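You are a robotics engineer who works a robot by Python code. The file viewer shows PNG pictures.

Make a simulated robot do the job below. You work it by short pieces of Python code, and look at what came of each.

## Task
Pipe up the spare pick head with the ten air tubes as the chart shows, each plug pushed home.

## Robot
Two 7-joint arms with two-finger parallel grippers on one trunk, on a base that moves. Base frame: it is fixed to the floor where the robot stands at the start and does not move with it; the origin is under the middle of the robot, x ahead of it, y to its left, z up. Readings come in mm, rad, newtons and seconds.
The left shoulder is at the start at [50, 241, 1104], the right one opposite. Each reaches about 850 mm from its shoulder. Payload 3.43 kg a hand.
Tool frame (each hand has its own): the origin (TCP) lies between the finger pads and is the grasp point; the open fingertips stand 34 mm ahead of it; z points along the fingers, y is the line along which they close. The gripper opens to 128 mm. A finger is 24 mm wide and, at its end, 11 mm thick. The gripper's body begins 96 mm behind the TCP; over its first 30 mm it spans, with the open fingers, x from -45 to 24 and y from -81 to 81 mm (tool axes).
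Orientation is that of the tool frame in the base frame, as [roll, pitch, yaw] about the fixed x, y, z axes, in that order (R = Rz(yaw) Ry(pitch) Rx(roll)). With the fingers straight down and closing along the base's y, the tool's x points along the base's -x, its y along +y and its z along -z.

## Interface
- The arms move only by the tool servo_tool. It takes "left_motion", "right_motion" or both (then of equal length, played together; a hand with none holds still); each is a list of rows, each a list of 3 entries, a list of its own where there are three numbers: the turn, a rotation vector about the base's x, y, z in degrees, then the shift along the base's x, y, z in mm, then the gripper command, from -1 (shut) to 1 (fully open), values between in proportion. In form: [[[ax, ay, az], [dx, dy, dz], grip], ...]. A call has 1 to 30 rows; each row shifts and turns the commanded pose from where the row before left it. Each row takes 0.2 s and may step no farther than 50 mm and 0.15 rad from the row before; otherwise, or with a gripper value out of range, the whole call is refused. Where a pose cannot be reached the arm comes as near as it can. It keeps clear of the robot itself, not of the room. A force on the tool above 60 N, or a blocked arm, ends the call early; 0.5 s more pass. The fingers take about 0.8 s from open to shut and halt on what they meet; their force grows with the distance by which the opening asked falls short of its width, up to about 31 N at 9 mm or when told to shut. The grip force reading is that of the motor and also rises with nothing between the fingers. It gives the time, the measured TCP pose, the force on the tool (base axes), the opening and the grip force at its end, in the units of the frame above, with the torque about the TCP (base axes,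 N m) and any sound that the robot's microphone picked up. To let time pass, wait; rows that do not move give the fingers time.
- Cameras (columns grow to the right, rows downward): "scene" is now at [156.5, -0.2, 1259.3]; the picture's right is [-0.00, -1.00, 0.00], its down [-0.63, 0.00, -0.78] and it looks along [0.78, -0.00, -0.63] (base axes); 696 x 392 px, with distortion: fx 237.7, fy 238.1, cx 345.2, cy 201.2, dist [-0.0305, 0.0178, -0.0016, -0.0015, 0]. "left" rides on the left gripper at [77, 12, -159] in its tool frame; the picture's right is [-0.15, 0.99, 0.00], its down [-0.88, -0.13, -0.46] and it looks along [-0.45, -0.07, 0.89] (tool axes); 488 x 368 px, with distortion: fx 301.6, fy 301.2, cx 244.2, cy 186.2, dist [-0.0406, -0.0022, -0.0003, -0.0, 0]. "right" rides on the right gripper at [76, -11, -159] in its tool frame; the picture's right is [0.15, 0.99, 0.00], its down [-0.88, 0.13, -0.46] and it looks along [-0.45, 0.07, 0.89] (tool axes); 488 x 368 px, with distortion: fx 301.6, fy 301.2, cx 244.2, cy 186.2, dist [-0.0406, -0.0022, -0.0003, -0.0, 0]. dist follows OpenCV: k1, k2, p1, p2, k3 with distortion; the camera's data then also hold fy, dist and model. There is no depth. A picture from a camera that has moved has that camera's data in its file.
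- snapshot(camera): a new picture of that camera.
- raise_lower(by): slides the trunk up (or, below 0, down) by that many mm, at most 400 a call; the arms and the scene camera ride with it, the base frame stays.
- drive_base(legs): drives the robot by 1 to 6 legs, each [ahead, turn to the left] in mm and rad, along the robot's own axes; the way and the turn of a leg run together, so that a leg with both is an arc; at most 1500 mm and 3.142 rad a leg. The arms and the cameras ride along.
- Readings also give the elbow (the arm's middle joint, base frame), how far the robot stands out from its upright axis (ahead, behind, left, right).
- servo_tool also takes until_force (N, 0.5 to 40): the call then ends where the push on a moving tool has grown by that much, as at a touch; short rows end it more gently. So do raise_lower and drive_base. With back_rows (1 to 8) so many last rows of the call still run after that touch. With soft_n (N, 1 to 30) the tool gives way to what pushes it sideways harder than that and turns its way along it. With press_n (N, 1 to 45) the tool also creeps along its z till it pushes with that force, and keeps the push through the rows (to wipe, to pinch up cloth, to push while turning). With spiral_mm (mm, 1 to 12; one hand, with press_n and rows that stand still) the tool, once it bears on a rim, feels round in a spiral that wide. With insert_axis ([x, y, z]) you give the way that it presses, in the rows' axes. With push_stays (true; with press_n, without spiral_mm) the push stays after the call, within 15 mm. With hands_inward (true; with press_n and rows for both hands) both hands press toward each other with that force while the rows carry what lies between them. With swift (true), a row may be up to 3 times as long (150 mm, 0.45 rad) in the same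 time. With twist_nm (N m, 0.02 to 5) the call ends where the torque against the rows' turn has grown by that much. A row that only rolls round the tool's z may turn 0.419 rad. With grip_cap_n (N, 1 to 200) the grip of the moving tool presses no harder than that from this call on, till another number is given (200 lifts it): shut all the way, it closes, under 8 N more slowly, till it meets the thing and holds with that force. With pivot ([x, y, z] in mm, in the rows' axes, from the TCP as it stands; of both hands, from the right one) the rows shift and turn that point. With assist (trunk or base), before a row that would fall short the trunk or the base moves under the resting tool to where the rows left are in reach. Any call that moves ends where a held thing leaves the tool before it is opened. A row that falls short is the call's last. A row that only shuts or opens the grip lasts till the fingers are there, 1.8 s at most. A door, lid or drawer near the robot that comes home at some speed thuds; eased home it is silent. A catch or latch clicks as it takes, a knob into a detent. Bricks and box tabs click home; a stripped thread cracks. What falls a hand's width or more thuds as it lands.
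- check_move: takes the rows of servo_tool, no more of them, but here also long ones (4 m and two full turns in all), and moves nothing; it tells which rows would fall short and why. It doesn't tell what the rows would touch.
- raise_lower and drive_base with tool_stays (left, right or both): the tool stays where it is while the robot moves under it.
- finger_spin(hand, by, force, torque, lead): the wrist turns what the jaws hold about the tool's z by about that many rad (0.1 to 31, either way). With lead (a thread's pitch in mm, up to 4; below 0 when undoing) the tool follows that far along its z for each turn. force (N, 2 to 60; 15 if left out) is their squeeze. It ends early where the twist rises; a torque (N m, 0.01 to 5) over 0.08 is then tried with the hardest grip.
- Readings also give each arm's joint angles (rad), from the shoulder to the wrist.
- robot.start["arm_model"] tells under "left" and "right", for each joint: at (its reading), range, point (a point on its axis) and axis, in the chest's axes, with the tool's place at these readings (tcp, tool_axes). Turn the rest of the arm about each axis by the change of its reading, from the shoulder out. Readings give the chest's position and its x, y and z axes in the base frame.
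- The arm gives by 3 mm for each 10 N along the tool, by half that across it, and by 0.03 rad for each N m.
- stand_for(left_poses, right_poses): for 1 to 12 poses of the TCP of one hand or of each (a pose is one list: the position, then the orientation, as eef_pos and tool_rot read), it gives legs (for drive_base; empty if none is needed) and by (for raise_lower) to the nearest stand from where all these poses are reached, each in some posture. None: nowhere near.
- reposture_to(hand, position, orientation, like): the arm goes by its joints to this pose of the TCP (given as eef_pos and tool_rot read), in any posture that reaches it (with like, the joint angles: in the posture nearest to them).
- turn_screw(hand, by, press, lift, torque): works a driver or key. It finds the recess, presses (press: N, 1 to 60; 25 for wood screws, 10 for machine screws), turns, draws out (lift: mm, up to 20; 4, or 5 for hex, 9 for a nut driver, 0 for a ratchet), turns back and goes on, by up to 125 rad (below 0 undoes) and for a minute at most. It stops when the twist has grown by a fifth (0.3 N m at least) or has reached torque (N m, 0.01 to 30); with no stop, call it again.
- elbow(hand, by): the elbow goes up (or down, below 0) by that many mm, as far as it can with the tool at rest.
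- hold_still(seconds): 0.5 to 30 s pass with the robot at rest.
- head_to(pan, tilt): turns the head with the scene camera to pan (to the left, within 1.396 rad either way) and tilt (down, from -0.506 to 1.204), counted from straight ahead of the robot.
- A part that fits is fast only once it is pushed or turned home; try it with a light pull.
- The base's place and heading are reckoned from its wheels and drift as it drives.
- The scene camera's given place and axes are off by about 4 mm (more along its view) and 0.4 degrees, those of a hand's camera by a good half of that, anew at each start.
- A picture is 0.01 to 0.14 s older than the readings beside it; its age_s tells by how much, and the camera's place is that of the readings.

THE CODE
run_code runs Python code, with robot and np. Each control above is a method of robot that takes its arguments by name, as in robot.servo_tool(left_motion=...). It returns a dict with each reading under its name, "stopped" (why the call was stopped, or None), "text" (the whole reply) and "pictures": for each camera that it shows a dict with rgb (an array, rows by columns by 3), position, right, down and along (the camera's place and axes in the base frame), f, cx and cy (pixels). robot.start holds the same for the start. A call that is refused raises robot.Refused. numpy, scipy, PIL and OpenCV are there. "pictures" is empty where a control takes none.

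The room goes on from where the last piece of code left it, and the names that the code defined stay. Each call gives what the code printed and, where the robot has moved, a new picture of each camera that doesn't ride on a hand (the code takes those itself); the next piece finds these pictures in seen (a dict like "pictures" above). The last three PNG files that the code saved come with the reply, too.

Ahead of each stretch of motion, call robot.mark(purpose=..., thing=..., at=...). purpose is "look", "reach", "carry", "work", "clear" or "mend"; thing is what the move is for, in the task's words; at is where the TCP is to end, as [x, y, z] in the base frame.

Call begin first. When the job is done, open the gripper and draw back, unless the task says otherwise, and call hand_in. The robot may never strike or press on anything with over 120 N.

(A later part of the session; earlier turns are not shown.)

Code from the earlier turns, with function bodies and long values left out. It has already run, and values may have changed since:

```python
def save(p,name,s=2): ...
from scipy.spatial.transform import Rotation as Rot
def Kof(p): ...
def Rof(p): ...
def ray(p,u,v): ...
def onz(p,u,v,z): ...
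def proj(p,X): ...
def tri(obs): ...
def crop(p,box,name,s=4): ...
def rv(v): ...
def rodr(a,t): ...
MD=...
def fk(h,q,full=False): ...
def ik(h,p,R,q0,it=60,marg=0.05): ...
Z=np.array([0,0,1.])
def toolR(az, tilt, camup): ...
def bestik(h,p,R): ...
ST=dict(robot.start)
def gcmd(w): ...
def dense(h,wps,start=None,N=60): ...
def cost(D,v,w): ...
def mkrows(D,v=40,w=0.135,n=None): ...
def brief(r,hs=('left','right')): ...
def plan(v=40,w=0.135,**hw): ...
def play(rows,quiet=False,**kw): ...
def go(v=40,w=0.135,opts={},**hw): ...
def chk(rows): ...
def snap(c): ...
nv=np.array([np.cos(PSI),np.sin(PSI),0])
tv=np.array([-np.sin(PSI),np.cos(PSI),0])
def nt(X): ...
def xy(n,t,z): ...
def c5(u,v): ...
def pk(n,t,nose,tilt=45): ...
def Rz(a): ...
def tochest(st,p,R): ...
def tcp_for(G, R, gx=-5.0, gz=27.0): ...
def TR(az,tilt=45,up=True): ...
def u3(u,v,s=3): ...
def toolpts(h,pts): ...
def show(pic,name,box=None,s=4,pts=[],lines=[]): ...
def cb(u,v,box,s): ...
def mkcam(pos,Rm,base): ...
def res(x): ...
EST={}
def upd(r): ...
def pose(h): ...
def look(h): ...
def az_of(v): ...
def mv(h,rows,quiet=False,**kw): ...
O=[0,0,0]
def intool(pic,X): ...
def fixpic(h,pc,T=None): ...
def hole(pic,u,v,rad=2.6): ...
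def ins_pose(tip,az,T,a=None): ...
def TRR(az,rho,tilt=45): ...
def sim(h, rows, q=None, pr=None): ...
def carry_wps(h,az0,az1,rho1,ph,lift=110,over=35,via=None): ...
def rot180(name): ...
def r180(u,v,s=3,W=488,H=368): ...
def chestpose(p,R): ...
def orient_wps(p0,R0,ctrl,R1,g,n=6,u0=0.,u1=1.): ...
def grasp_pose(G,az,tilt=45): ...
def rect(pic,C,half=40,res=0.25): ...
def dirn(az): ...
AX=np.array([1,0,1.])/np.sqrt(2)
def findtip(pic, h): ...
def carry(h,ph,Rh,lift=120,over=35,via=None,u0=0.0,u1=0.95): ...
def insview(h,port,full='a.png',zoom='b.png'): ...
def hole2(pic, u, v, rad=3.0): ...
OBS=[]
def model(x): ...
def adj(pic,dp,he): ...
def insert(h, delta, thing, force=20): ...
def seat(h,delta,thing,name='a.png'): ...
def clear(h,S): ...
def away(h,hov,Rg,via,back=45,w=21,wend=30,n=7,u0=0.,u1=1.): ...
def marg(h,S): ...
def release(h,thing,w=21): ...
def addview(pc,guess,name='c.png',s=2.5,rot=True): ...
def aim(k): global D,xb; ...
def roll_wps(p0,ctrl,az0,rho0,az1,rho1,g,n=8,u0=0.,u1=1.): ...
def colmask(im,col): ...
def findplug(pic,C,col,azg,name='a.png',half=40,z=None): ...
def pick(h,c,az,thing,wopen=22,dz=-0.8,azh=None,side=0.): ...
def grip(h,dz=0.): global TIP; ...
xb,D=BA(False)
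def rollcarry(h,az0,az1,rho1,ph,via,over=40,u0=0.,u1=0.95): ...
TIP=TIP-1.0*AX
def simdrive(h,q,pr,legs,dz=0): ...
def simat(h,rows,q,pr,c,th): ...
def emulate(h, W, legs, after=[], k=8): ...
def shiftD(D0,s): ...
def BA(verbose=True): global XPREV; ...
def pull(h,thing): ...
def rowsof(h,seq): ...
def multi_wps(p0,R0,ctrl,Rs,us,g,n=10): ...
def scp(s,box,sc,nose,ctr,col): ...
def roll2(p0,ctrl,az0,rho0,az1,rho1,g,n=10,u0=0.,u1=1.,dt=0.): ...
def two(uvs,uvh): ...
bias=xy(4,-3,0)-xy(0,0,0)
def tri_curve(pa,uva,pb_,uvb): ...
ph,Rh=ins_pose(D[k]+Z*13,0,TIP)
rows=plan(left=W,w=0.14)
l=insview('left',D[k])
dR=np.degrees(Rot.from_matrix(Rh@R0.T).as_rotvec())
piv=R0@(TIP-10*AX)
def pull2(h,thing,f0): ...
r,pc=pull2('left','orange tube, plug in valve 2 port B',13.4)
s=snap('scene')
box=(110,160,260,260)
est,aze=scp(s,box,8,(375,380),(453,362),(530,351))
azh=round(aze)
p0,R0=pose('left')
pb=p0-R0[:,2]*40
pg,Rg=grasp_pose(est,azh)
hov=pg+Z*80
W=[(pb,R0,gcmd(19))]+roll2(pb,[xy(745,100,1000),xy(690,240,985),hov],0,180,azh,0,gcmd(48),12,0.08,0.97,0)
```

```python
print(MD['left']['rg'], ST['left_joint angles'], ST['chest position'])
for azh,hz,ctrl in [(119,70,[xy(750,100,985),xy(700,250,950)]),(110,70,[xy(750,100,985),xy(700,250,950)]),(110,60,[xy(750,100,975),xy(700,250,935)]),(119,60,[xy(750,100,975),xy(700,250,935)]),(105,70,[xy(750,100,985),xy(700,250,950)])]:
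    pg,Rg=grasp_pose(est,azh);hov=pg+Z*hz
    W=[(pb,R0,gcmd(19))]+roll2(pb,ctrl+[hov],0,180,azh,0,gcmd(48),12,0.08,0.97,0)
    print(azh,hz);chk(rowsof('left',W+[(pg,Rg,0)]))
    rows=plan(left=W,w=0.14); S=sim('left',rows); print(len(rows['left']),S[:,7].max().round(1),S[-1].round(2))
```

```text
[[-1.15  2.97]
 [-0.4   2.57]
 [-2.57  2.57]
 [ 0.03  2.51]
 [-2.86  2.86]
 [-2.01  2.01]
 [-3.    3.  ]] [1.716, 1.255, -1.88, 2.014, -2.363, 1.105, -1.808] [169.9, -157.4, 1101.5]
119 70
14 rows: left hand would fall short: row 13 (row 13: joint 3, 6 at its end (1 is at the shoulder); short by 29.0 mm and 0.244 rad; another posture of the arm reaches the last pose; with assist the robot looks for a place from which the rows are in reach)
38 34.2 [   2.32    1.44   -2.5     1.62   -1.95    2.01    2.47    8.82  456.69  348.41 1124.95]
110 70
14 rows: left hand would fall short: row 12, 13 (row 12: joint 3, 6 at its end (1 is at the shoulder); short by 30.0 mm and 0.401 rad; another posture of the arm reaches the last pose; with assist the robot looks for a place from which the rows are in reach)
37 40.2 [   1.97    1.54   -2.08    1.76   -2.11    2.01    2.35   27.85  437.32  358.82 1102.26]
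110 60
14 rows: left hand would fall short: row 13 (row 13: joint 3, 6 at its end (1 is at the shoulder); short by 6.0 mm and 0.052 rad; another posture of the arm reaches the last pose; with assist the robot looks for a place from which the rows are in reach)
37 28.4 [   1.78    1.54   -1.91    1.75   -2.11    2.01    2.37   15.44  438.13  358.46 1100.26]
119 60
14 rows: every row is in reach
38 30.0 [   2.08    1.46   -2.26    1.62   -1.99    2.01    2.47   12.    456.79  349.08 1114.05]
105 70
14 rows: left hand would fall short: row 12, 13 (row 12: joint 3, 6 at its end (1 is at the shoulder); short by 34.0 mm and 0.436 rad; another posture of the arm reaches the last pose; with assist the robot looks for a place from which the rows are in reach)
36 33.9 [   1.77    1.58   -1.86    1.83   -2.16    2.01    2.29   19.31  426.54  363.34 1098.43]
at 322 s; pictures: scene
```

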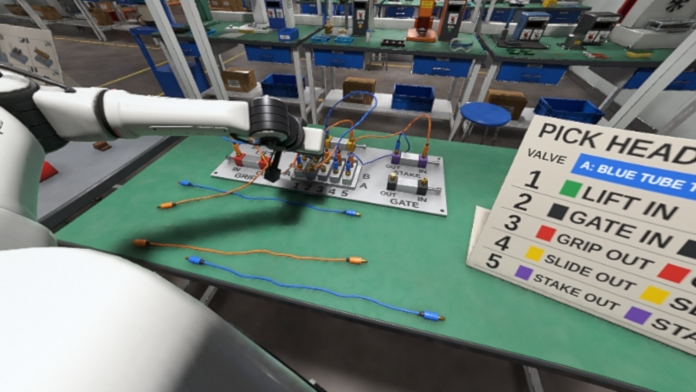

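```python
from scipy.optimize import minimize
Rb=np.array(ST['chest axes']).T;c0=np.array(ST['chest position']);rg=MD['left']['rg']
def bestq(p,R,q0,shift=np.zeros(3)):
    pl=Rb.T@(p-c0-shift);Rl=Rb.T@R
    def eq(x):
        P,Q=fk('left',x[:7])[:2];return np.r_[(P-pl)/300,Rot.from_matrix(Q@Rl.T).as_rotvec()]
    cons=[dict(type='eq',fun=eq),dict(type='ineq',fun=lambda x:np.r_[x[:7]-rg[:,0]-x[7],rg[:,1]-x[:7]-x[7]])]
    r=minimize(lambda x:-x[7]+0.003*np.sum((x[:7]-q0)**2),np.r_[q0,0],constraints=cons,method='SLSQP',options=dict(maxiter=80))
    return (r.x[7] if np.abs(eq(r.x)).max()<2e-3 else -9),r.x[:7]
qL=np.array([2.1,1.2,-2.35,1.5,-1.76,1.95,2.5]);qR=np.array([1.9,1.5,-2.1,2.05,-1.,.8,-1.1]);qI0=np.array([1.9,1.2,-2.,2.,-2.3,1.1,-1.75]);qI1=np.array([2.,1.5,-2.1,1.1,-.8,1.1,1.9])
def gp(n,t,az,hz=0):
    p,R=grasp_pose(xy(n,t,806),az);return p+Z*hz,R
ip=lambda k,az,hz=14: ins_pose(D[k]+Z*hz,az,TIP)
PO={'N4L hov':(gp(641,395,119,70),qL),'N4L':(gp(641,395,119),qL),'N5L hov':(gp(530,369,100,70),qL),'N5L':(gp(530,369,100),qL),'N6L hov':(gp(530,215,110,70),qL),'N6L':(gp(530,215,110),qL),'N1L hov':(gp(727,408,91,70),qL),
'gaOUT':(ip('gaOUT',-52,-15),qI1),'gaIN':(ip('gaIN',-52,-15),qI1),'B1 -80':(ip('B1',-80,-15),qI1),'B1 -90':(ip('B1',-90,-15),qI1),'grOUT':(ip('grOUT',-45,-15),qI1),'liOUT 25':(ip('liOUT',25,-15),qI0),'liOUT 0':(ip('liOUT',0,-15),qI0),'A2':(ip('A2',0,-15),qI0),'N6R':(gp(513,-265,-90),qR),'N5R':(gp(600,-100,-130),qR)}
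for k,((p,R),q) in PO.items():
    print('%-9s'%k,[round(bestq(p,R,q,Z*dz)[0],2) for dz in (0,50,100,150)],'back60',[round(bestq(p,R,q,Z*dz-dirn(-18)*60)[0],2) for dz in (0,50,100)])
```

```text
N4L hov   [np.float64(-0.0), np.float64(0.12), np.float64(0.25), np.float64(0.36)] back60 [np.float64(0.12), np.float64(0.21), np.float64(0.3)]
N4L       [np.float64(0.17), np.float64(0.3), np.float64(0.37), np.float64(0.39)] back60 [np.float64(0.25), np.float64(0.34), np.float64(0.43)]
N5L hov   [np.float64(0.18), np.float64(0.22), np.float64(0.28), np.float64(0.27)] back60 [np.float64(0.35), np.float64(0.31), np.float64(0.16)]
N5L       [np.float64(0.24), np.float64(0.28), np.float64(0.22), np.float64(0.31)] back60 [np.float64(0.3), np.float64(0.22), np.float64(0.29)]
N6L hov   [np.float64(-0.21), np.float64(-0.23), np.float64(-0.19), np.float64(-0.15)] back60 [np.float64(-0.1), np.float64(-0.14), np.float64(-0.12)]
N6L       [np.float64(-0.22), np.float64(-0.18), np.float64(-0.12), np.float64(-0.06)] back60 [np.float64(-0.14), np.float64(-0.11), np.float64(-0.07)]
N1L hov   [np.float64(0.22), np.float64(0.33), np.float64(0.43), np.float64(0.54)] back60 [np.float64(0.32), np.float64(0.4), np.float64(0.48)]
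gaOUT     [np.float64(0.27), np.float64(0.3), np.float64(0.84), np.float64(0.94)] back60 [np.float64(0.04), np.float64(0.05), np.float64(0.08)]
gaIN      [np.float64(0.16), np.float64(0.18), np.float64(0.94), np.float64(1.04)] back60 [np.float64(-1.46), np.float64(-1.26), np.float64(-1.04)]
B1 -80    [np.float64(0.75), np.float64(0.81), np.float64(0.8), np.float64(0.64)] back60 [np.float64(0.41), np.float64(0.24), -9]
B1 -90    [np.float64(0.54), np.float64(0.56), np.float64(0.38), -9] back60 [-9, -9, -9]
grOUT     [np.float64(0.88), np.float64(0.96), np.float64(1.03), np.float64(1.16)] back60 [np.float64(0.8), np.float64(0.92), np.float64(1.06)]
liOUT 25  [np.float64(0.59), np.float64(0.54), np.float64(0.48), np.float64(0.43)] back60 [np.float64(0.68), np.float64(0.64), np.float64(0.61)]
liOUT 0   [np.float64(0.62), np.float64(0.71), np.float64(0.63), np.float64(0.53)] back60 [np.float64(0.52), np.float64(0.58), np.float64(0.63)]
A2        [np.float64(0.35), np.float64(0.28), np.float64(0.14), np.float64(0.0)] back60 [np.float64(0.51), np.float64(0.38), np.float64(0.26)]
N6R       [np.float64(0.17), np.float64(0.26), np.float64(0.36), np.float64(0.48)] back60 [np.float64(0.38), np.float64(0.45), np.float64(0.47)]
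N5R       [np.float64(0.75), np.float64(0.82), np.float64(0.92), np.float64(0.95)] back60 [np.float64(0.77), np.float64(0.81), np.float64(0.84)]
at 322 s; pictures: none, as the robot has not moved
```

```python
s=snap('scene'); box2=(160,230,260,290); show(s,'c.png',box2,10)
for az in (75,90,100):
  for hz in (0,60):
    p,R=gp(521,216,az,hz)
    out=[bestq(p,R,qL,Z*dz) for dz in (0,80,150,220)]
    print(az,hz,[float(round(o[0],2)) for o in out],out[1][1].round(2))
p,R=gp(521,216,90,0)
for sh in [(-80,0),(-140,0),(0,80),(0,-80),(-80,80)]:
    print(sh,[float(round(bestq(p,R,qL,Z*dz+xy(*sh,0)-xy(0,0,0))[0],2)) for dz in (0,80)])
rng=np.random.default_rng(0)
for i in range(14):
    q0=rng.uniform(rg[:,0],rg[:,1]);m,q=bestq(p,R,q0,Z*80)
    if m>0: print(round(m,2),q.round(2))
```

```text
75 0 [-0.11, 0.0, 0.07, 0.09] [ 1.01  1.25 -1.86  2.45 -2.47  2.    3.  ]
75 60 [-0.19, -0.07, 0.01, 0.08] [ 1.69  1.25 -2.38  2.59 -2.22  1.98  3.08]
90 0 [-0.12, -0.07, 0.01, 0.1] [ 0.78  1.23 -1.47  2.32 -2.28  2.07  3.07]
90 60 [-0.11, -0.11, -0.06, 0.02] [ 1.19  1.3  -1.72  2.45 -2.07  2.11  3.11]
100 0 [-0.17, -0.11, -0.03, 0.06] [ 0.63  1.21 -1.24  2.23 -2.19  2.12  3.11]
100 60 [-0.19, -0.16, -0.1, -0.02] [ 0.97  1.29 -1.42  2.35 -1.98  2.17  3.16]
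(-80, 0) [0.06, 0.08]
(-140, 0) [0.19, 0.19]
(0, 80) [-0.33, -0.46]
(0, -80) [0.03, 0.14]
(-80, 80) [-0.1, -0.06]
0.15 [-0.22 -0.25  0.24  2.32 -1.03 -1.85 -1.95]
at 322 s; pictures: c.png
```

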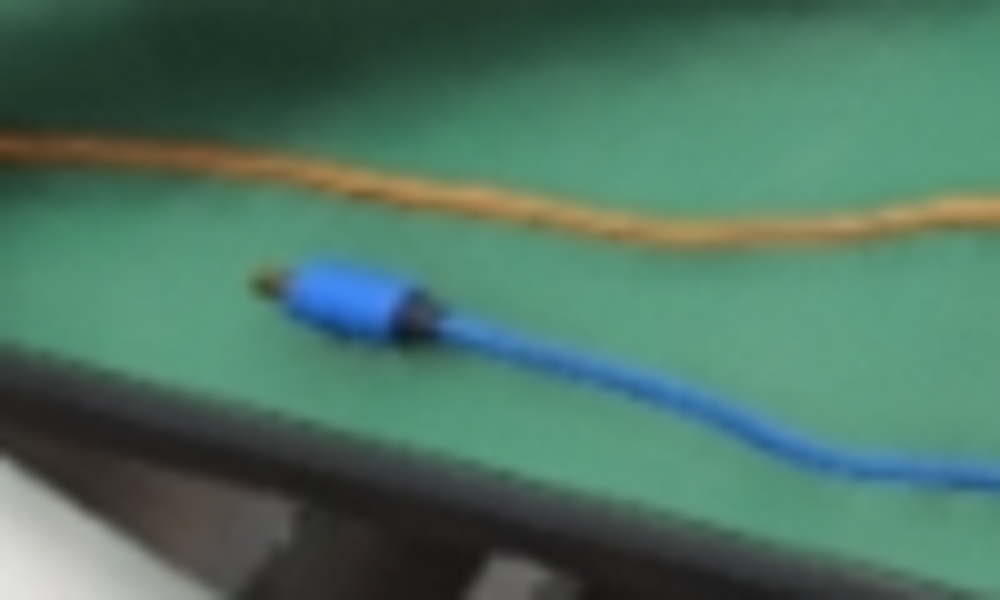

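```python
p0,R0=pose('left');pb=p0-R0[:,2]*60+[-8,0,0]
robot.mark(purpose='clear',thing='orange tube at valve 2 port B',at=[float(x) for x in pb+Z*70])
e=EST.get('left');mv('left',[(O,[0,0,-4],gcmd(19))],quiet=True)
pc=look('left');show(pc,'a.png',(205,90,285,200),7);rot180('a.png')
go(left=[(pb,R0,gcmd(19))])
r=upd(robot.raise_lower(by=70));brief(r,('left',));print(ST['chest position'])
for azh,hz in [(119,75)]:
    p0,R0=pose('left');pg,Rg=grasp_pose(est,azh);hov=pg+Z*hz
    W=roll2(p0,[xy(735,130,990),xy(690,260,960),hov],0,180,azh,0,gcmd(48),12,0.0,0.97,0)
    chk(rowsof('left',W+[(pg,Rg,0)]))
    rows=plan(left=W,w=0.14); S=sim('left',rows); print(len(rows['left']),S[:,7].max().round(1),S[-1].round(2))
```

```text
t 325.0 stopped None
left pos [787.0, -30.5, 934.2] F [-0.1, 0.3, 0.0] w 18.4 gf 0.0 q [1.79, 1.35, -1.81, 2.21, -2.29, 1.26, -1.82]
left joints allow a turn about the tool's z of: [1.222, -4.887]
t 326.5 stopped None
left pos [787.1, -31.9, 1003.5] F [0.4, 0.4, -0.4] w 18.4 gf 0.2 q [1.82, 1.34, -1.85, 2.21, -2.3, 1.26, -1.81]

[170.3, -158.5, 1172.6]
13 rows: every row is in reach
36 0.0 [   1.44    1.45   -1.73    1.58   -2.03    1.93    2.52    0.    463.53  344.69 1161.79]
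at 326 s; pictures: scene, a.png
```

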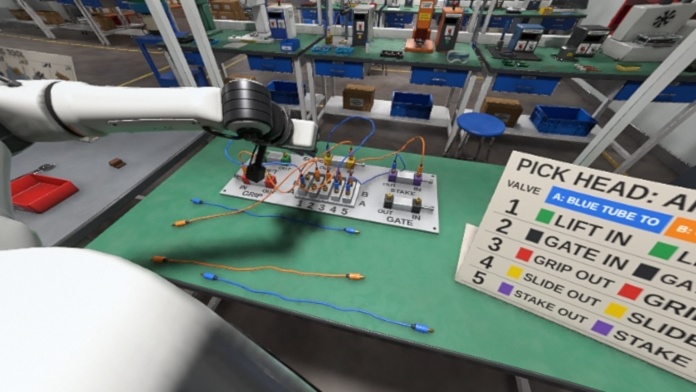

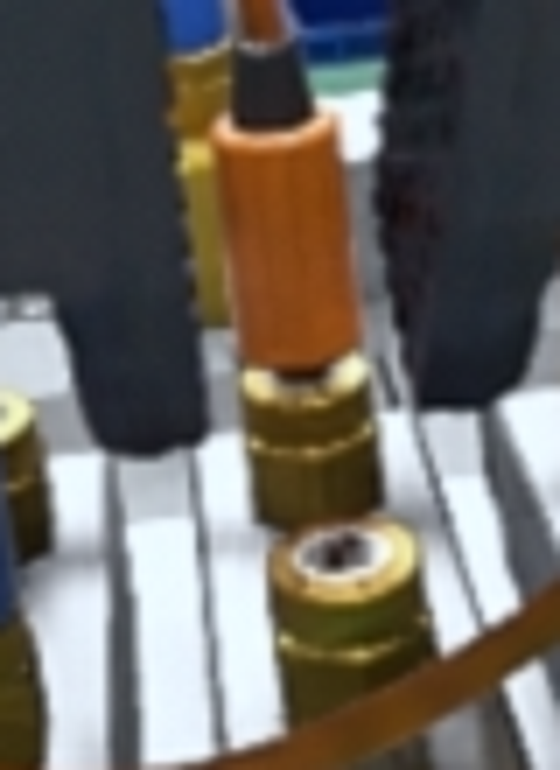

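```python
l=look('left'); show(l,'a.png',None,2.5); rot180('a.png')
uv=proj(l,[D['B2']])[0]; print(uv)
bx=(int(uv[0]-85),max(0,int(uv[1]-35)),int(uv[0]+45),max(0,int(uv[1]-35))+85); show(l,'b.png',bx,10); rot180('b.png')
s=snap('scene'); show(s,'c.png',(280,150,380,220),12)
```

```text
[237.26  64.77]
at 326 s; pictures: a.png, b.png, c.png
```

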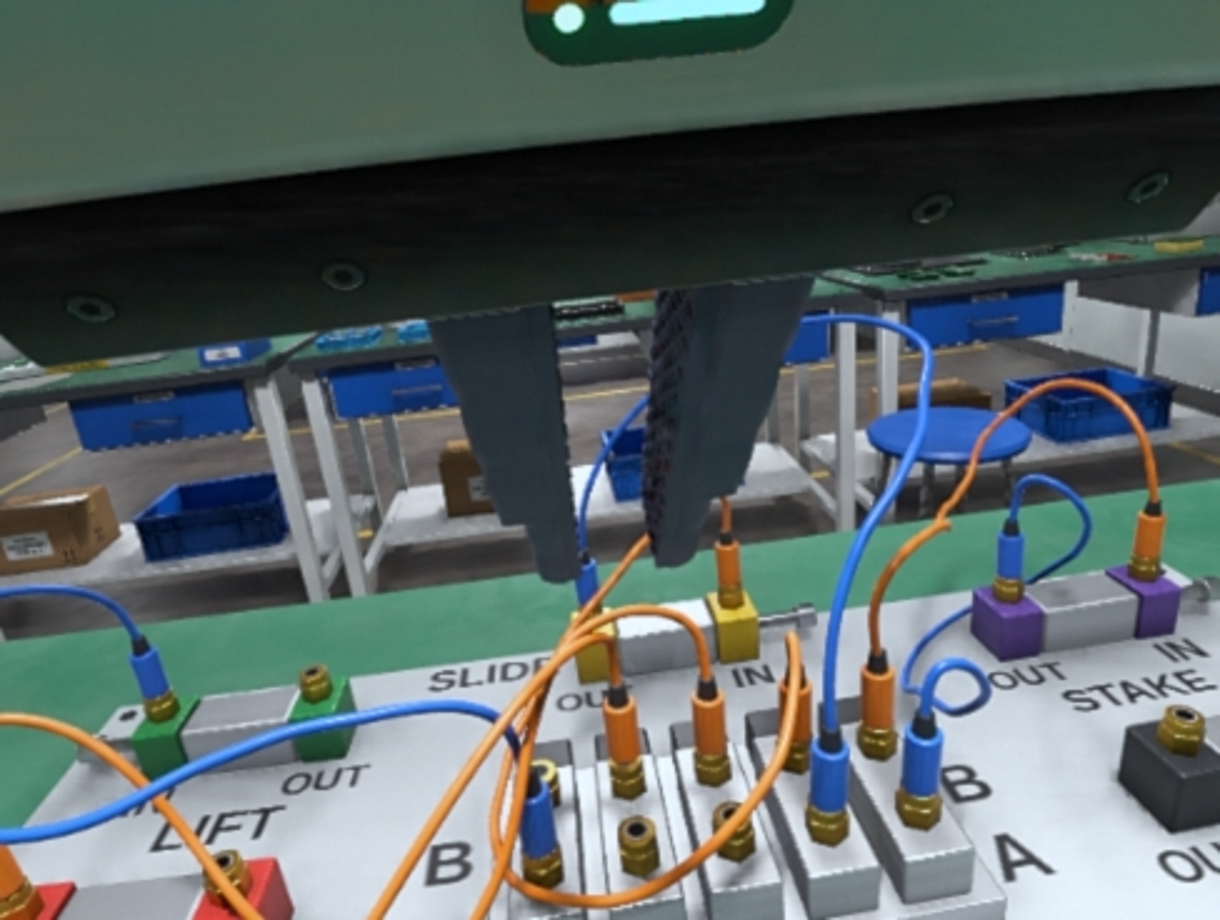

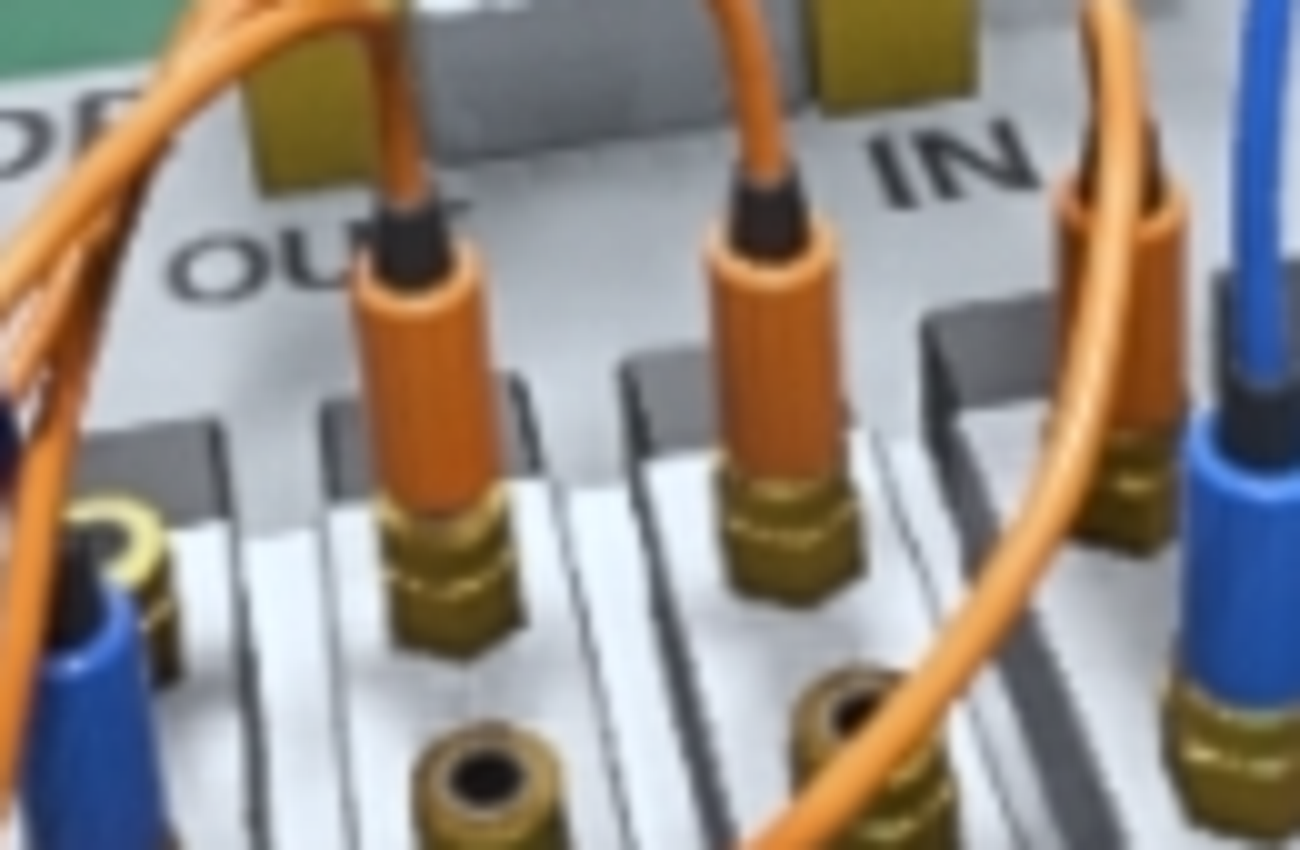

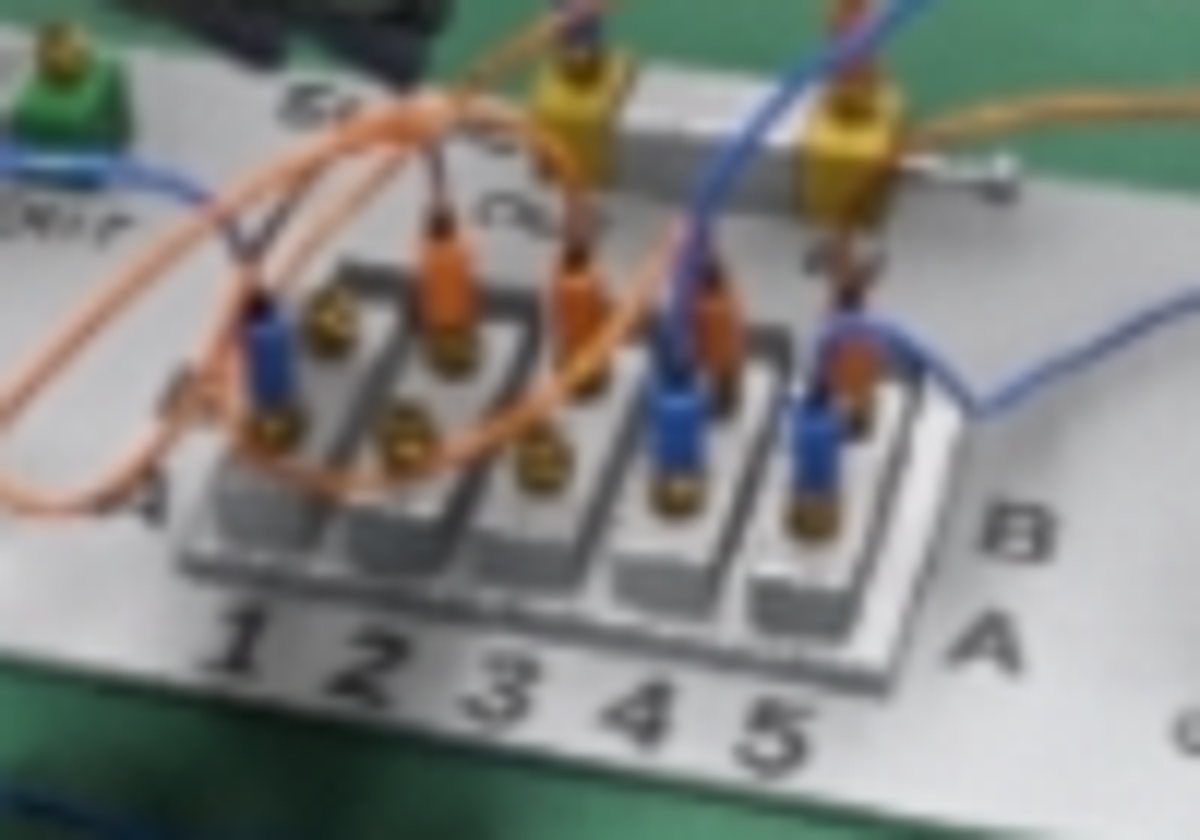

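```python
thing='orange tube, plug in valve 2 port B'
pf,Rf=ins_pose(xy(860.3,58.0,846.5),0,TIP)
W=[(pf+Z*30-dirn(0)*45,Rf,gcmd(19)),(pf+Z*9-dirn(0)*24,Rf,gcmd(19)),(pf,Rf,gcmd(19))]
rows=plan(left=W,v=25); assert 'every row' in chk(rows)['text']
robot.mark(purpose='mend',thing=thing,at=[float(x) for x in pf])
r=play(rows)
pc=look('left');print('tip',nt(pc['tool'][0]+pc['tool'][1]@TIP));show(pc,'a.png',(205,90,285,200),7);rot180('a.png');show(pc,'b.png',None,2.5);rot180('b.png')
```

```text
7 rows: every row is in reach
t 328.2 stopped None
left pos [832.4, -34.4, 892.9] F [-0.1, -1.0, 0.2] w 18.4 gf 0.0 q [1.58, 1.21, -1.97, 1.96, -2.57, 0.99, -1.63]
left joints allow a turn about the tool's z of: [1.571, -4.887]
tip [859.27  58.86 847.75]
at 328 s; pictures: scene, a.png, b.png
```

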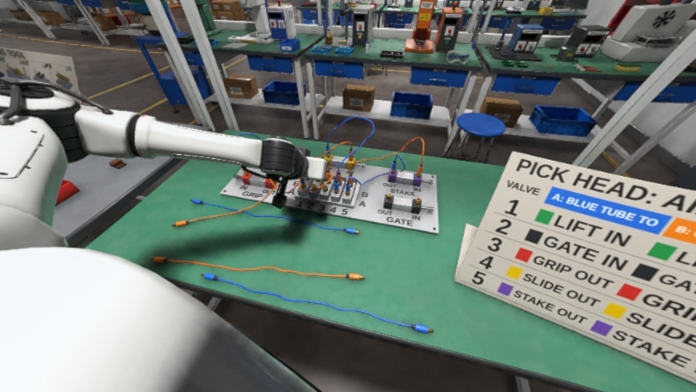

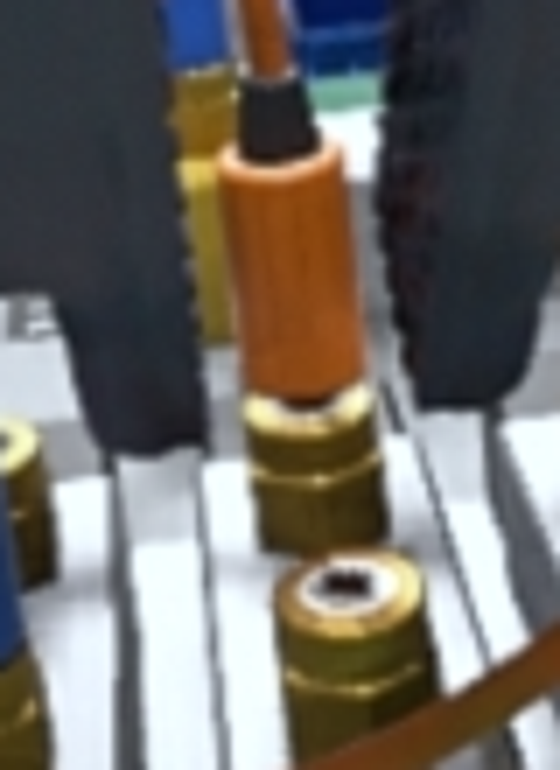

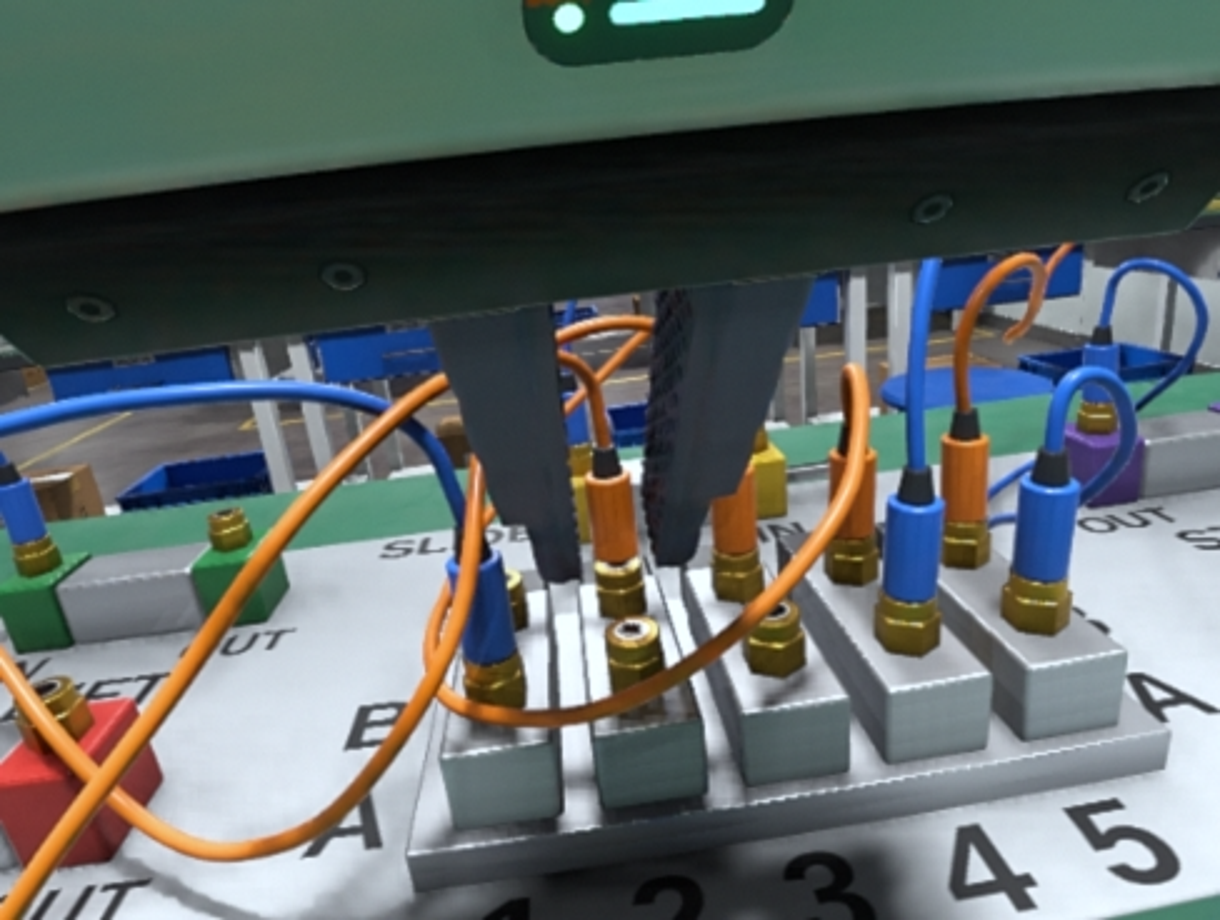

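```python
mv('left',[(O,-tv*0.6-Z*1.2,-1)])
robot.mark(purpose='work',thing='push home: '+thing,at=[float(x) for x in pf-Z*3])
r=mv('left',[(O,[0,0,-2.6],-1)]*5,until_force=22)
pc=look('left');print('tip',nt(pc['tool'][0]+pc['tool'][1]@TIP),'tilt',np.degrees(Rot.from_matrix(pc['tool'][1]@Rf.T).as_rotvec()))
show(pc,'a.png',(205,90,285,200),7);rot180('a.png')
```

```text
t 328.8 stopped None
left pos [833.0, -36.0, 892.2] F [0.7, 0.0, -0.1] w 11.7 gf 31.4 q [1.58, 1.2, -1.97, 1.96, -2.57, 1.0, -1.63]
left joints allow a turn about the tool's z of: [1.571, -4.887]
t 330.0 stopped None
left pos [833.1, -36.6, 888.7] F [-3.7, 5.5, 16.8] w 11.7 gf 30.6 q [1.55, 1.19, -1.97, 1.95, -2.62, 1.0, -1.59]
left joints allow a turn about the tool's z of: [1.571, -4.887]
tip [860.67  57.82 844.59] tilt [-0.04 -1.09  0.35]
at 330 s; pictures: scene, a.png
```

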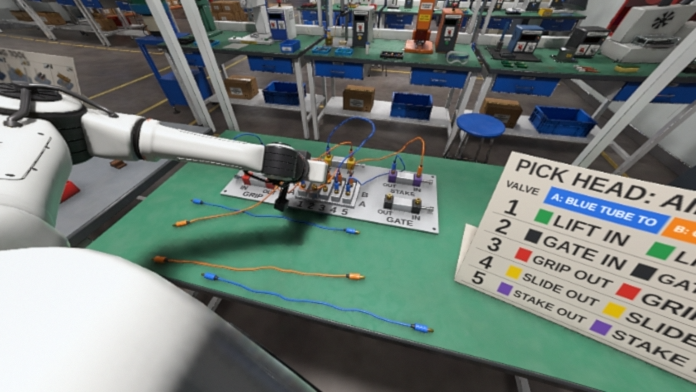

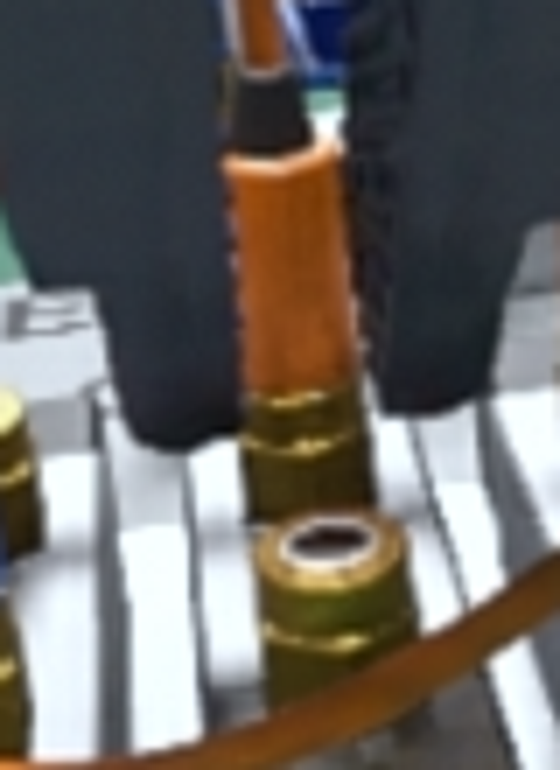

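```python
robot.mark(purpose='work',thing='light pull: '+thing,at=[float(x) for x in pf])
r=mv('left',[(O,[0,0,3.],-1)]*4+[(O,O,-1)]*2)
pc=look('left');print('tip',nt(pc['tool'][0]+pc['tool'][1]@TIP),'tilt',np.degrees(Rot.from_matrix(pc['tool'][1]@Rf.T).as_rotvec()))
show(pc,'a.png',(205,90,285,200),7);rot180('a.png')
```

```text
t 331.9 stopped None
left pos [835.0, -35.8, 889.4] F [0.8, 1.7, -1.5] w 11.6 gf 30.7 q [1.57, 1.2, -1.96, 1.95, -2.57, 1.0, -1.63]
left joints allow a turn about the tool's z of: [1.571, -4.887]
tip [861.75  57.94 844.08] tilt [0.15 0.55 0.04]
at 332 s; pictures: scene, a.png
```

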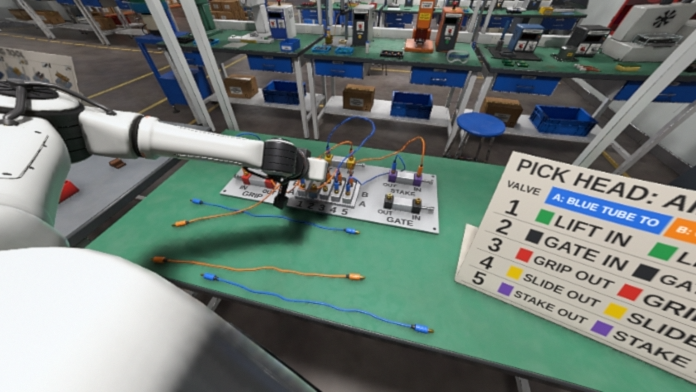

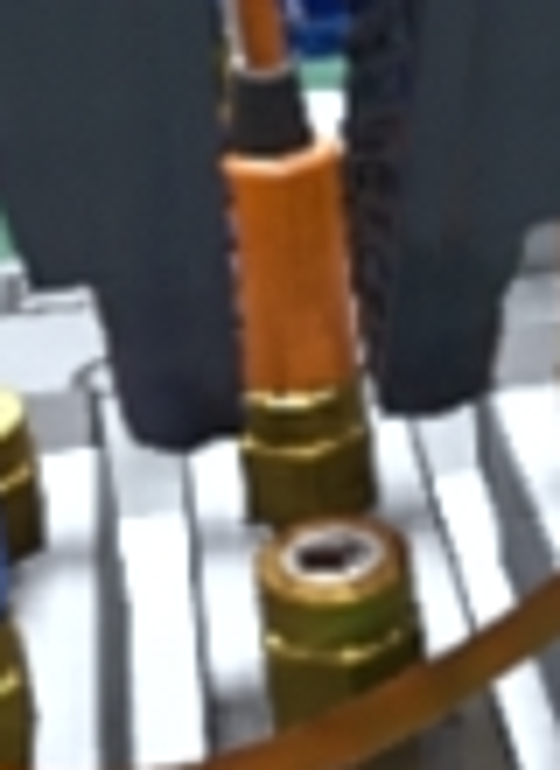

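```python
r=mv('left',[(O,[0,0,2.2],-1)]+[(O,O,-1)]*3)
pc=look('left');print('tip',nt(pc['tool'][0]+pc['tool'][1]@TIP),'tilt',np.degrees(Rot.from_matrix(pc['tool'][1]@Rf.T).as_rotvec()))
show(pc,'a.png',(205,90,285,200),7);rot180('a.png')
```

```text
t 332.8 stopped None
left pos [833.8, -36.8, 892.2] F [-0.3, 2.5, -2.8] w 11.6 gf 31.2 q [1.58, 1.2, -1.96, 1.96, -2.56, 1.01, -1.63]
left joints allow a turn about the tool's z of: [1.571, -4.887]
tip [860.71  57.43 847.14] tilt [0.17 0.46 0.11]
at 333 s; pictures: scene, a.png
```

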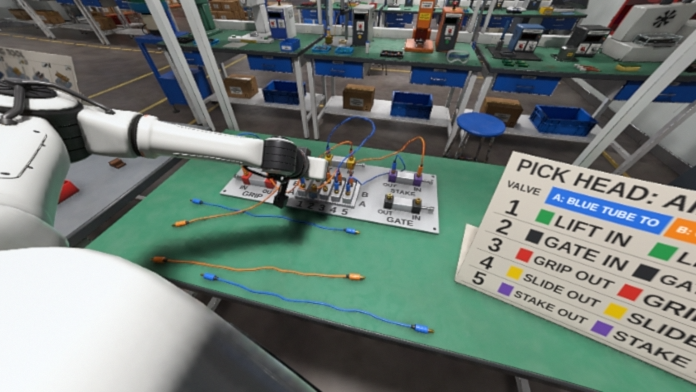

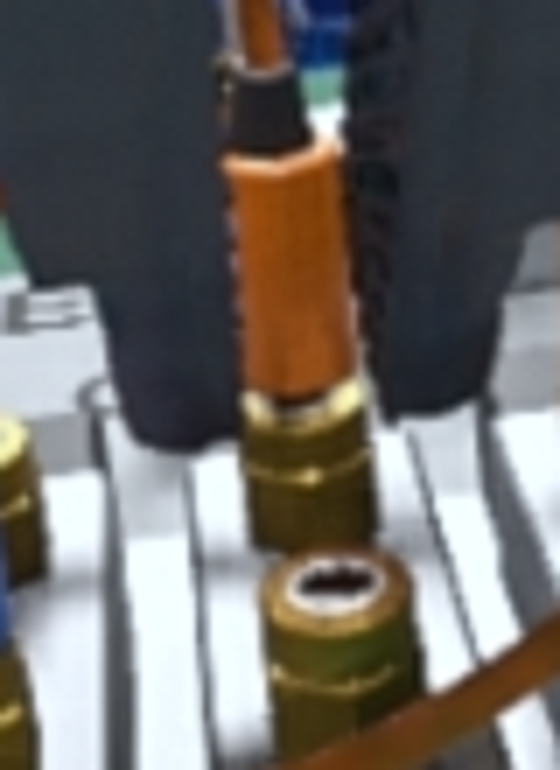

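```python
robot.mark(purpose='mend',thing='lift clear: '+thing,at=[float(x) for x in pose('left')[0]+Z*16])
r=mv('left',[(O,[0,0,7.],-1),(O,[0,0.6,8.],-1)])
l=insview('left',D['B2'])
```

```text
t 334.4 stopped None
left pos [834.3, -34.5, 907.6] F [-0.6, -0.1, 0.8] w 11.6 gf 31.2 q [1.6, 1.22, -1.94, 1.98, -2.54, 1.02, -1.66]
left joints allow a turn about the tool's z of: [1.571, -4.887] | heard: pop
dis [ 0.    1.13 -0.81] tip [859.69  59.65 862.46] port [859.45  57.72 858.37]
at 334 s; pictures: scene, a.png, b.png
```

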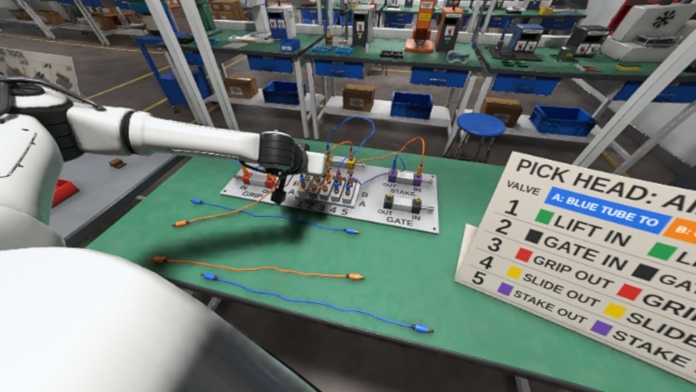

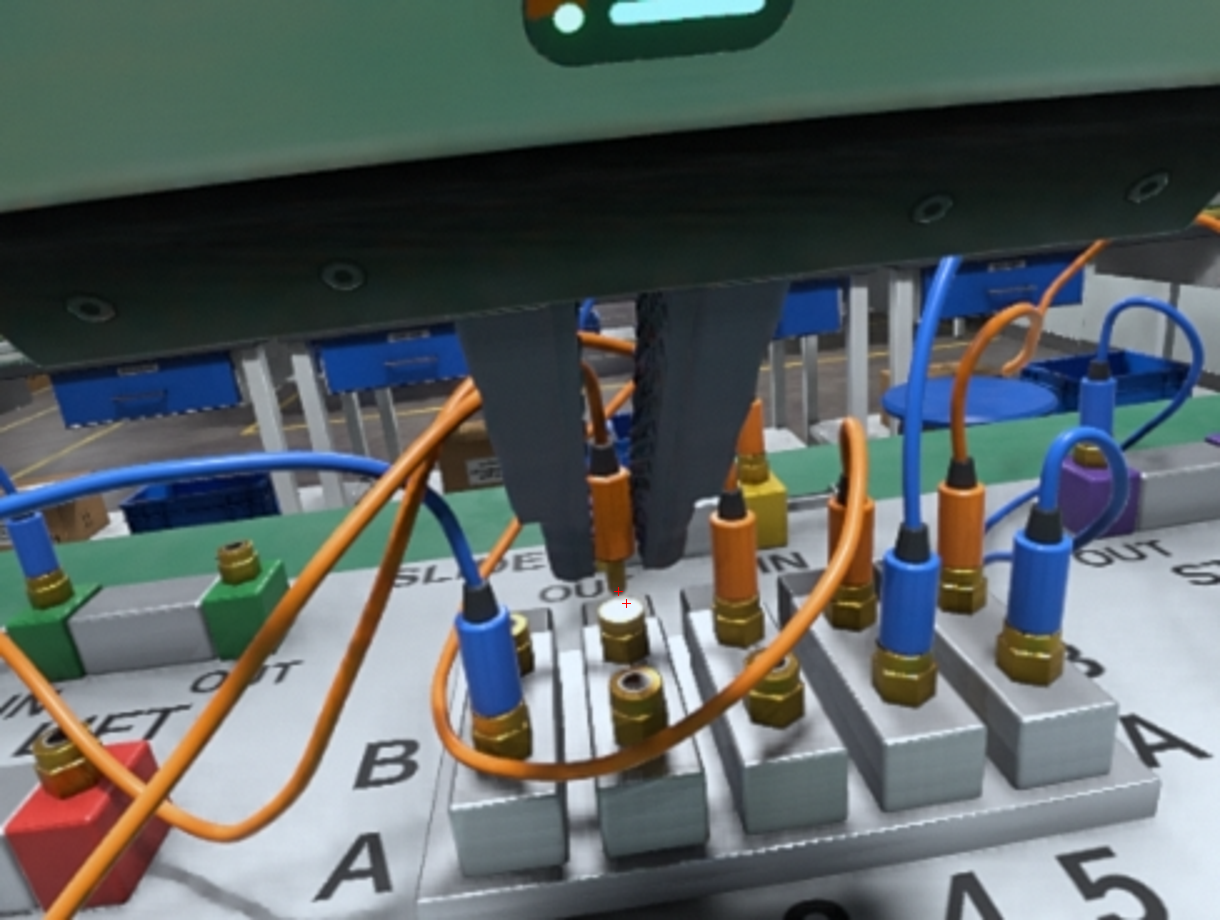

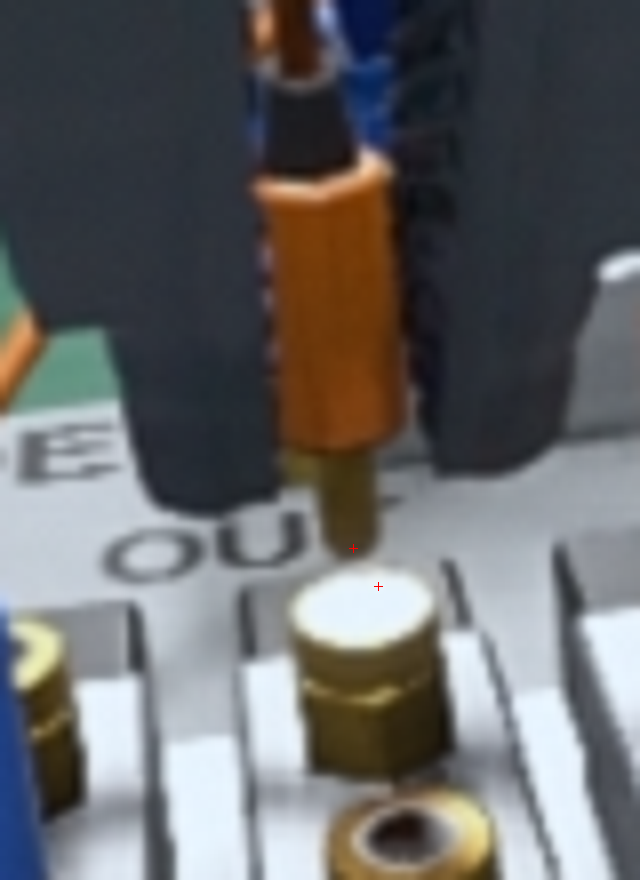

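```python
TIP=TIP+0.7*AX
addview(l,dict(A2=(636,680),liOUT=(235,546)))
OBS[-1][1]['B2']=np.array(cb(639-365,879-605,(205,90),8)); dl=aim('B2')
Xh=onz(l,*OBS[-1][1]['B2'],858.4); print('by plane',nt(Xh-(l['tool'][0]+l['tool'][1]@TIP)))
def push(h,delta,thing,depth=14.5,extra=9.,F=24):
    p0,R0=pose(h)
    robot.mark(purpose='work',thing='push home: '+thing,at=[float(x) for x in p0+delta-Z*depth])
    d1=max(0,-delta[2]-2.5);rest=-delta[2]-d1+depth+extra;n=int(np.ceil(rest/4.8))
    if d1>4: rows=[(O,[delta[0],delta[1],-d1*.55],-1),(O,[0,0,-d1*.45],-1)]
    else: rows=[(O,[delta[0],delta[1],-d1],-1)]
    r=mv(h,rows+[(O,[0,0,-rest/n],-1)]*n,until_force=F)
    pc=look(h);print('tip',nt(pc['tool'][0]+pc['tool'][1]@TIP),'tilt',np.degrees(Rot.from_matrix(pc['tool'][1]@R0.T).as_rotvec()))
    show(pc,'a.png',(205,90,285,200),7);rot180('a.png');return r,pc
```

```text
stand shift [ 0.41 -0.61  0.04]
grid [840.46  24.95  -0.02  33.95  36.02 858.36 854.44  80.21] view [ 0.   -1.32  0.26] [-0.03 -0.04  0.03] px [0.57 0.06 0.55] hole - tip [-0.51 -0.72 -3.78]
by plane [-3.33 -0.37 -3.36]
at 334 s; pictures: c.png
```

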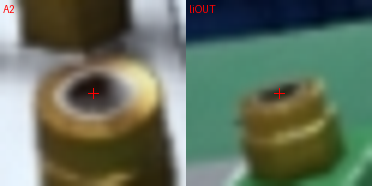

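```python
dl=-0.9*tv+0.0*nv-Z*3.6
r,pc=push('left',dl,thing)
```

```text
t 336.1 stopped None
left pos [833.1, -35.4, 888.5] F [-0.8, 3.0, 10.9] w 11.6 gf 30.7 q [1.54, 1.2, -1.95, 1.96, -2.62, 1.0, -1.6]
left joints allow a turn about the tool's z of: [1.571, -4.887] | heard: snap
tip [860.43  58.33 843.88] tilt [-0.02 -0.99  0.28]
at 336 s; pictures: scene, a.png
```

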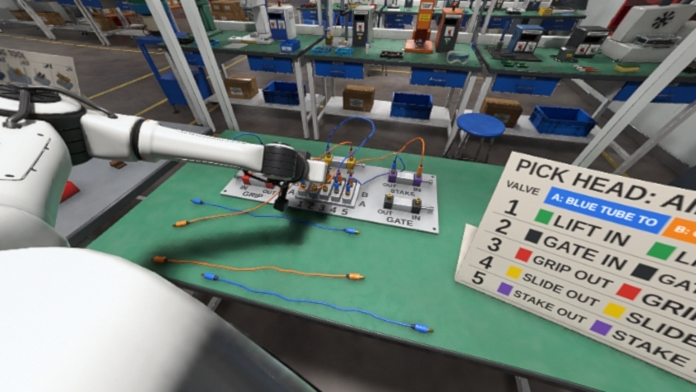

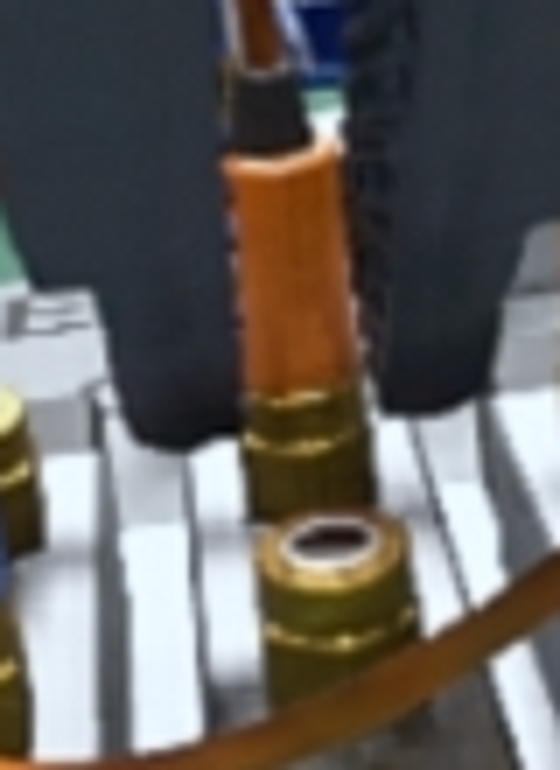

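```python
def pull3(h,thing,f0,fp=4.):
    p0,R0=pose(h);robot.mark(purpose='work',thing='light pull: '+thing,at=[float(x) for x in p0+Z*1])
    up=(max(f0,0)+fp)*0.62+0.8
    r=mv(h,[(O,[0,0,up*.4],-1),(O,[0,0,up*.35],-1),(O,[0,0,up*.25],-1),(O,O,-1),(O,O,-1)],quiet=True);pc=look(h)
    print('pull F',r[h+'_contact_force'],'rose',round(pc['tool'][0][2]-p0[2],1),r['stopped'],[x for x in r['text'].split('\n') if 'heard' in x],'tip',nt(pc['tool'][0]+pc['tool'][1]@TIP))
    show(pc,'b.png',(205,90,285,200),7);rot180('b.png');return r,pc
r,pc=pull3('left',thing,10.9)
```

```text
pull F [0.8, -0.8, -3.7] rose 0.4 None [] tip [861.49  57.72 843.7 ]
at 337 s; pictures: scene, b.png
```

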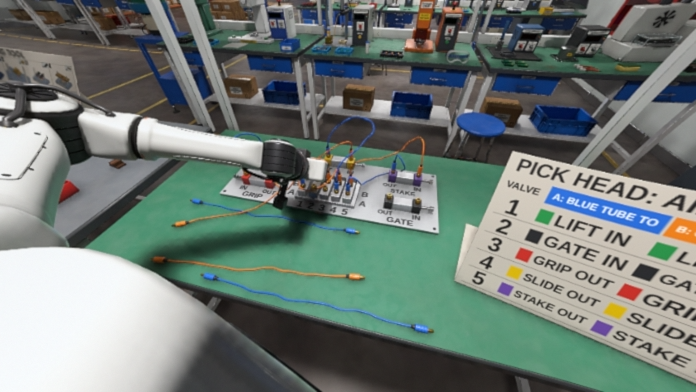

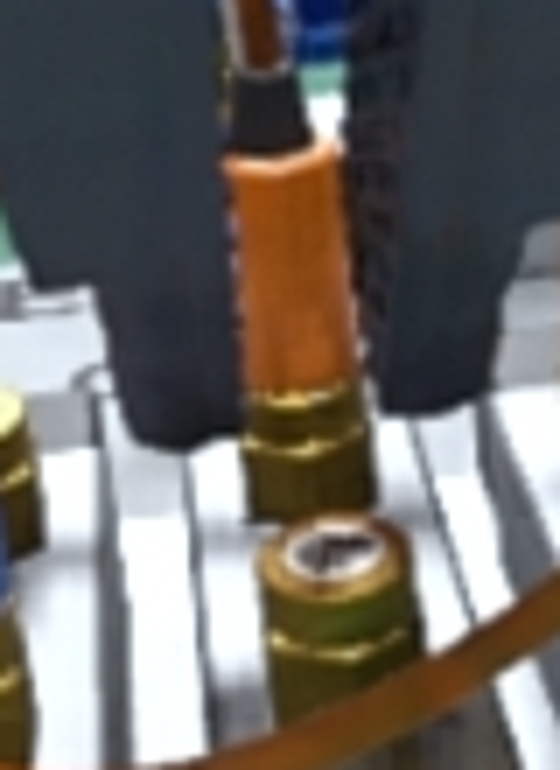

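```python
def letgo(h,thing,w=19,back=45):
    p0,R0=pose(h);pb=p0-R0[:,2]*back
    robot.mark(purpose='clear',thing=thing,at=[float(x) for x in pb])
    e=EST.get(h);r=mv(h,[(O,[0,0,-3.5],-1),(O,O,gcmd(w))],quiet=True)
    pc=look(h);show(pc,'a.png',(205,90,285,200),7);rot180('a.png');return pb,R0
s=snap('scene'); box=(110,180,260,280); show(s,'c.png',box,8)
print(proj(s,[est-bias]))
p0,R0=pose('left');pb=p0-R0[:,2]*50
azh=119;pg,Rg=grasp_pose(est,azh);hov=pg+Z*75
W=[(pb,R0,gcmd(19))]+roll2(pb,[xy(745,100,990),xy(690,250,965),hov],0,180,azh,0,gcmd(48),12,0.08,0.97,0)
assert 'every row' in chk(rowsof('left',W+[(pg,Rg,0)]))['text']
letgo('left','orange tube at valve 2 port B')
rows=plan(left=W,w=0.14); assert 'every row' in chk(rows)['text']
robot.mark(purpose='reach',thing='orange tube (valve 2 B), second plug',at=[float(x) for x in hov])
r=play(rows)
l=look('left'); c,azp=findplug(l,est,'o',azh,'b.png')
s=snap('scene'); SB=(120,90,460,320); show(s,'c.png',SB,4)
```

```text
[[180.25 222.64]]
14 rows: every row is in reach
38 rows: every row is in reach
t 347.5 stopped None
left pos [686.6, 304.9, 907.7] F [-0.1, -0.8, 0.5] w 47.5 gf 0.1 q [1.33, 1.45, -1.62, 1.58, -2.05, 1.94, 2.53]
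left joints allow a turn about the tool's z of: [5.411, -0.349]
plug [641.05 393.64 806.  ] az 120.6 (collar 118.2) size 27.3 x 14.1
at 348 s; pictures: scene, a.png, b.png, c.png
```

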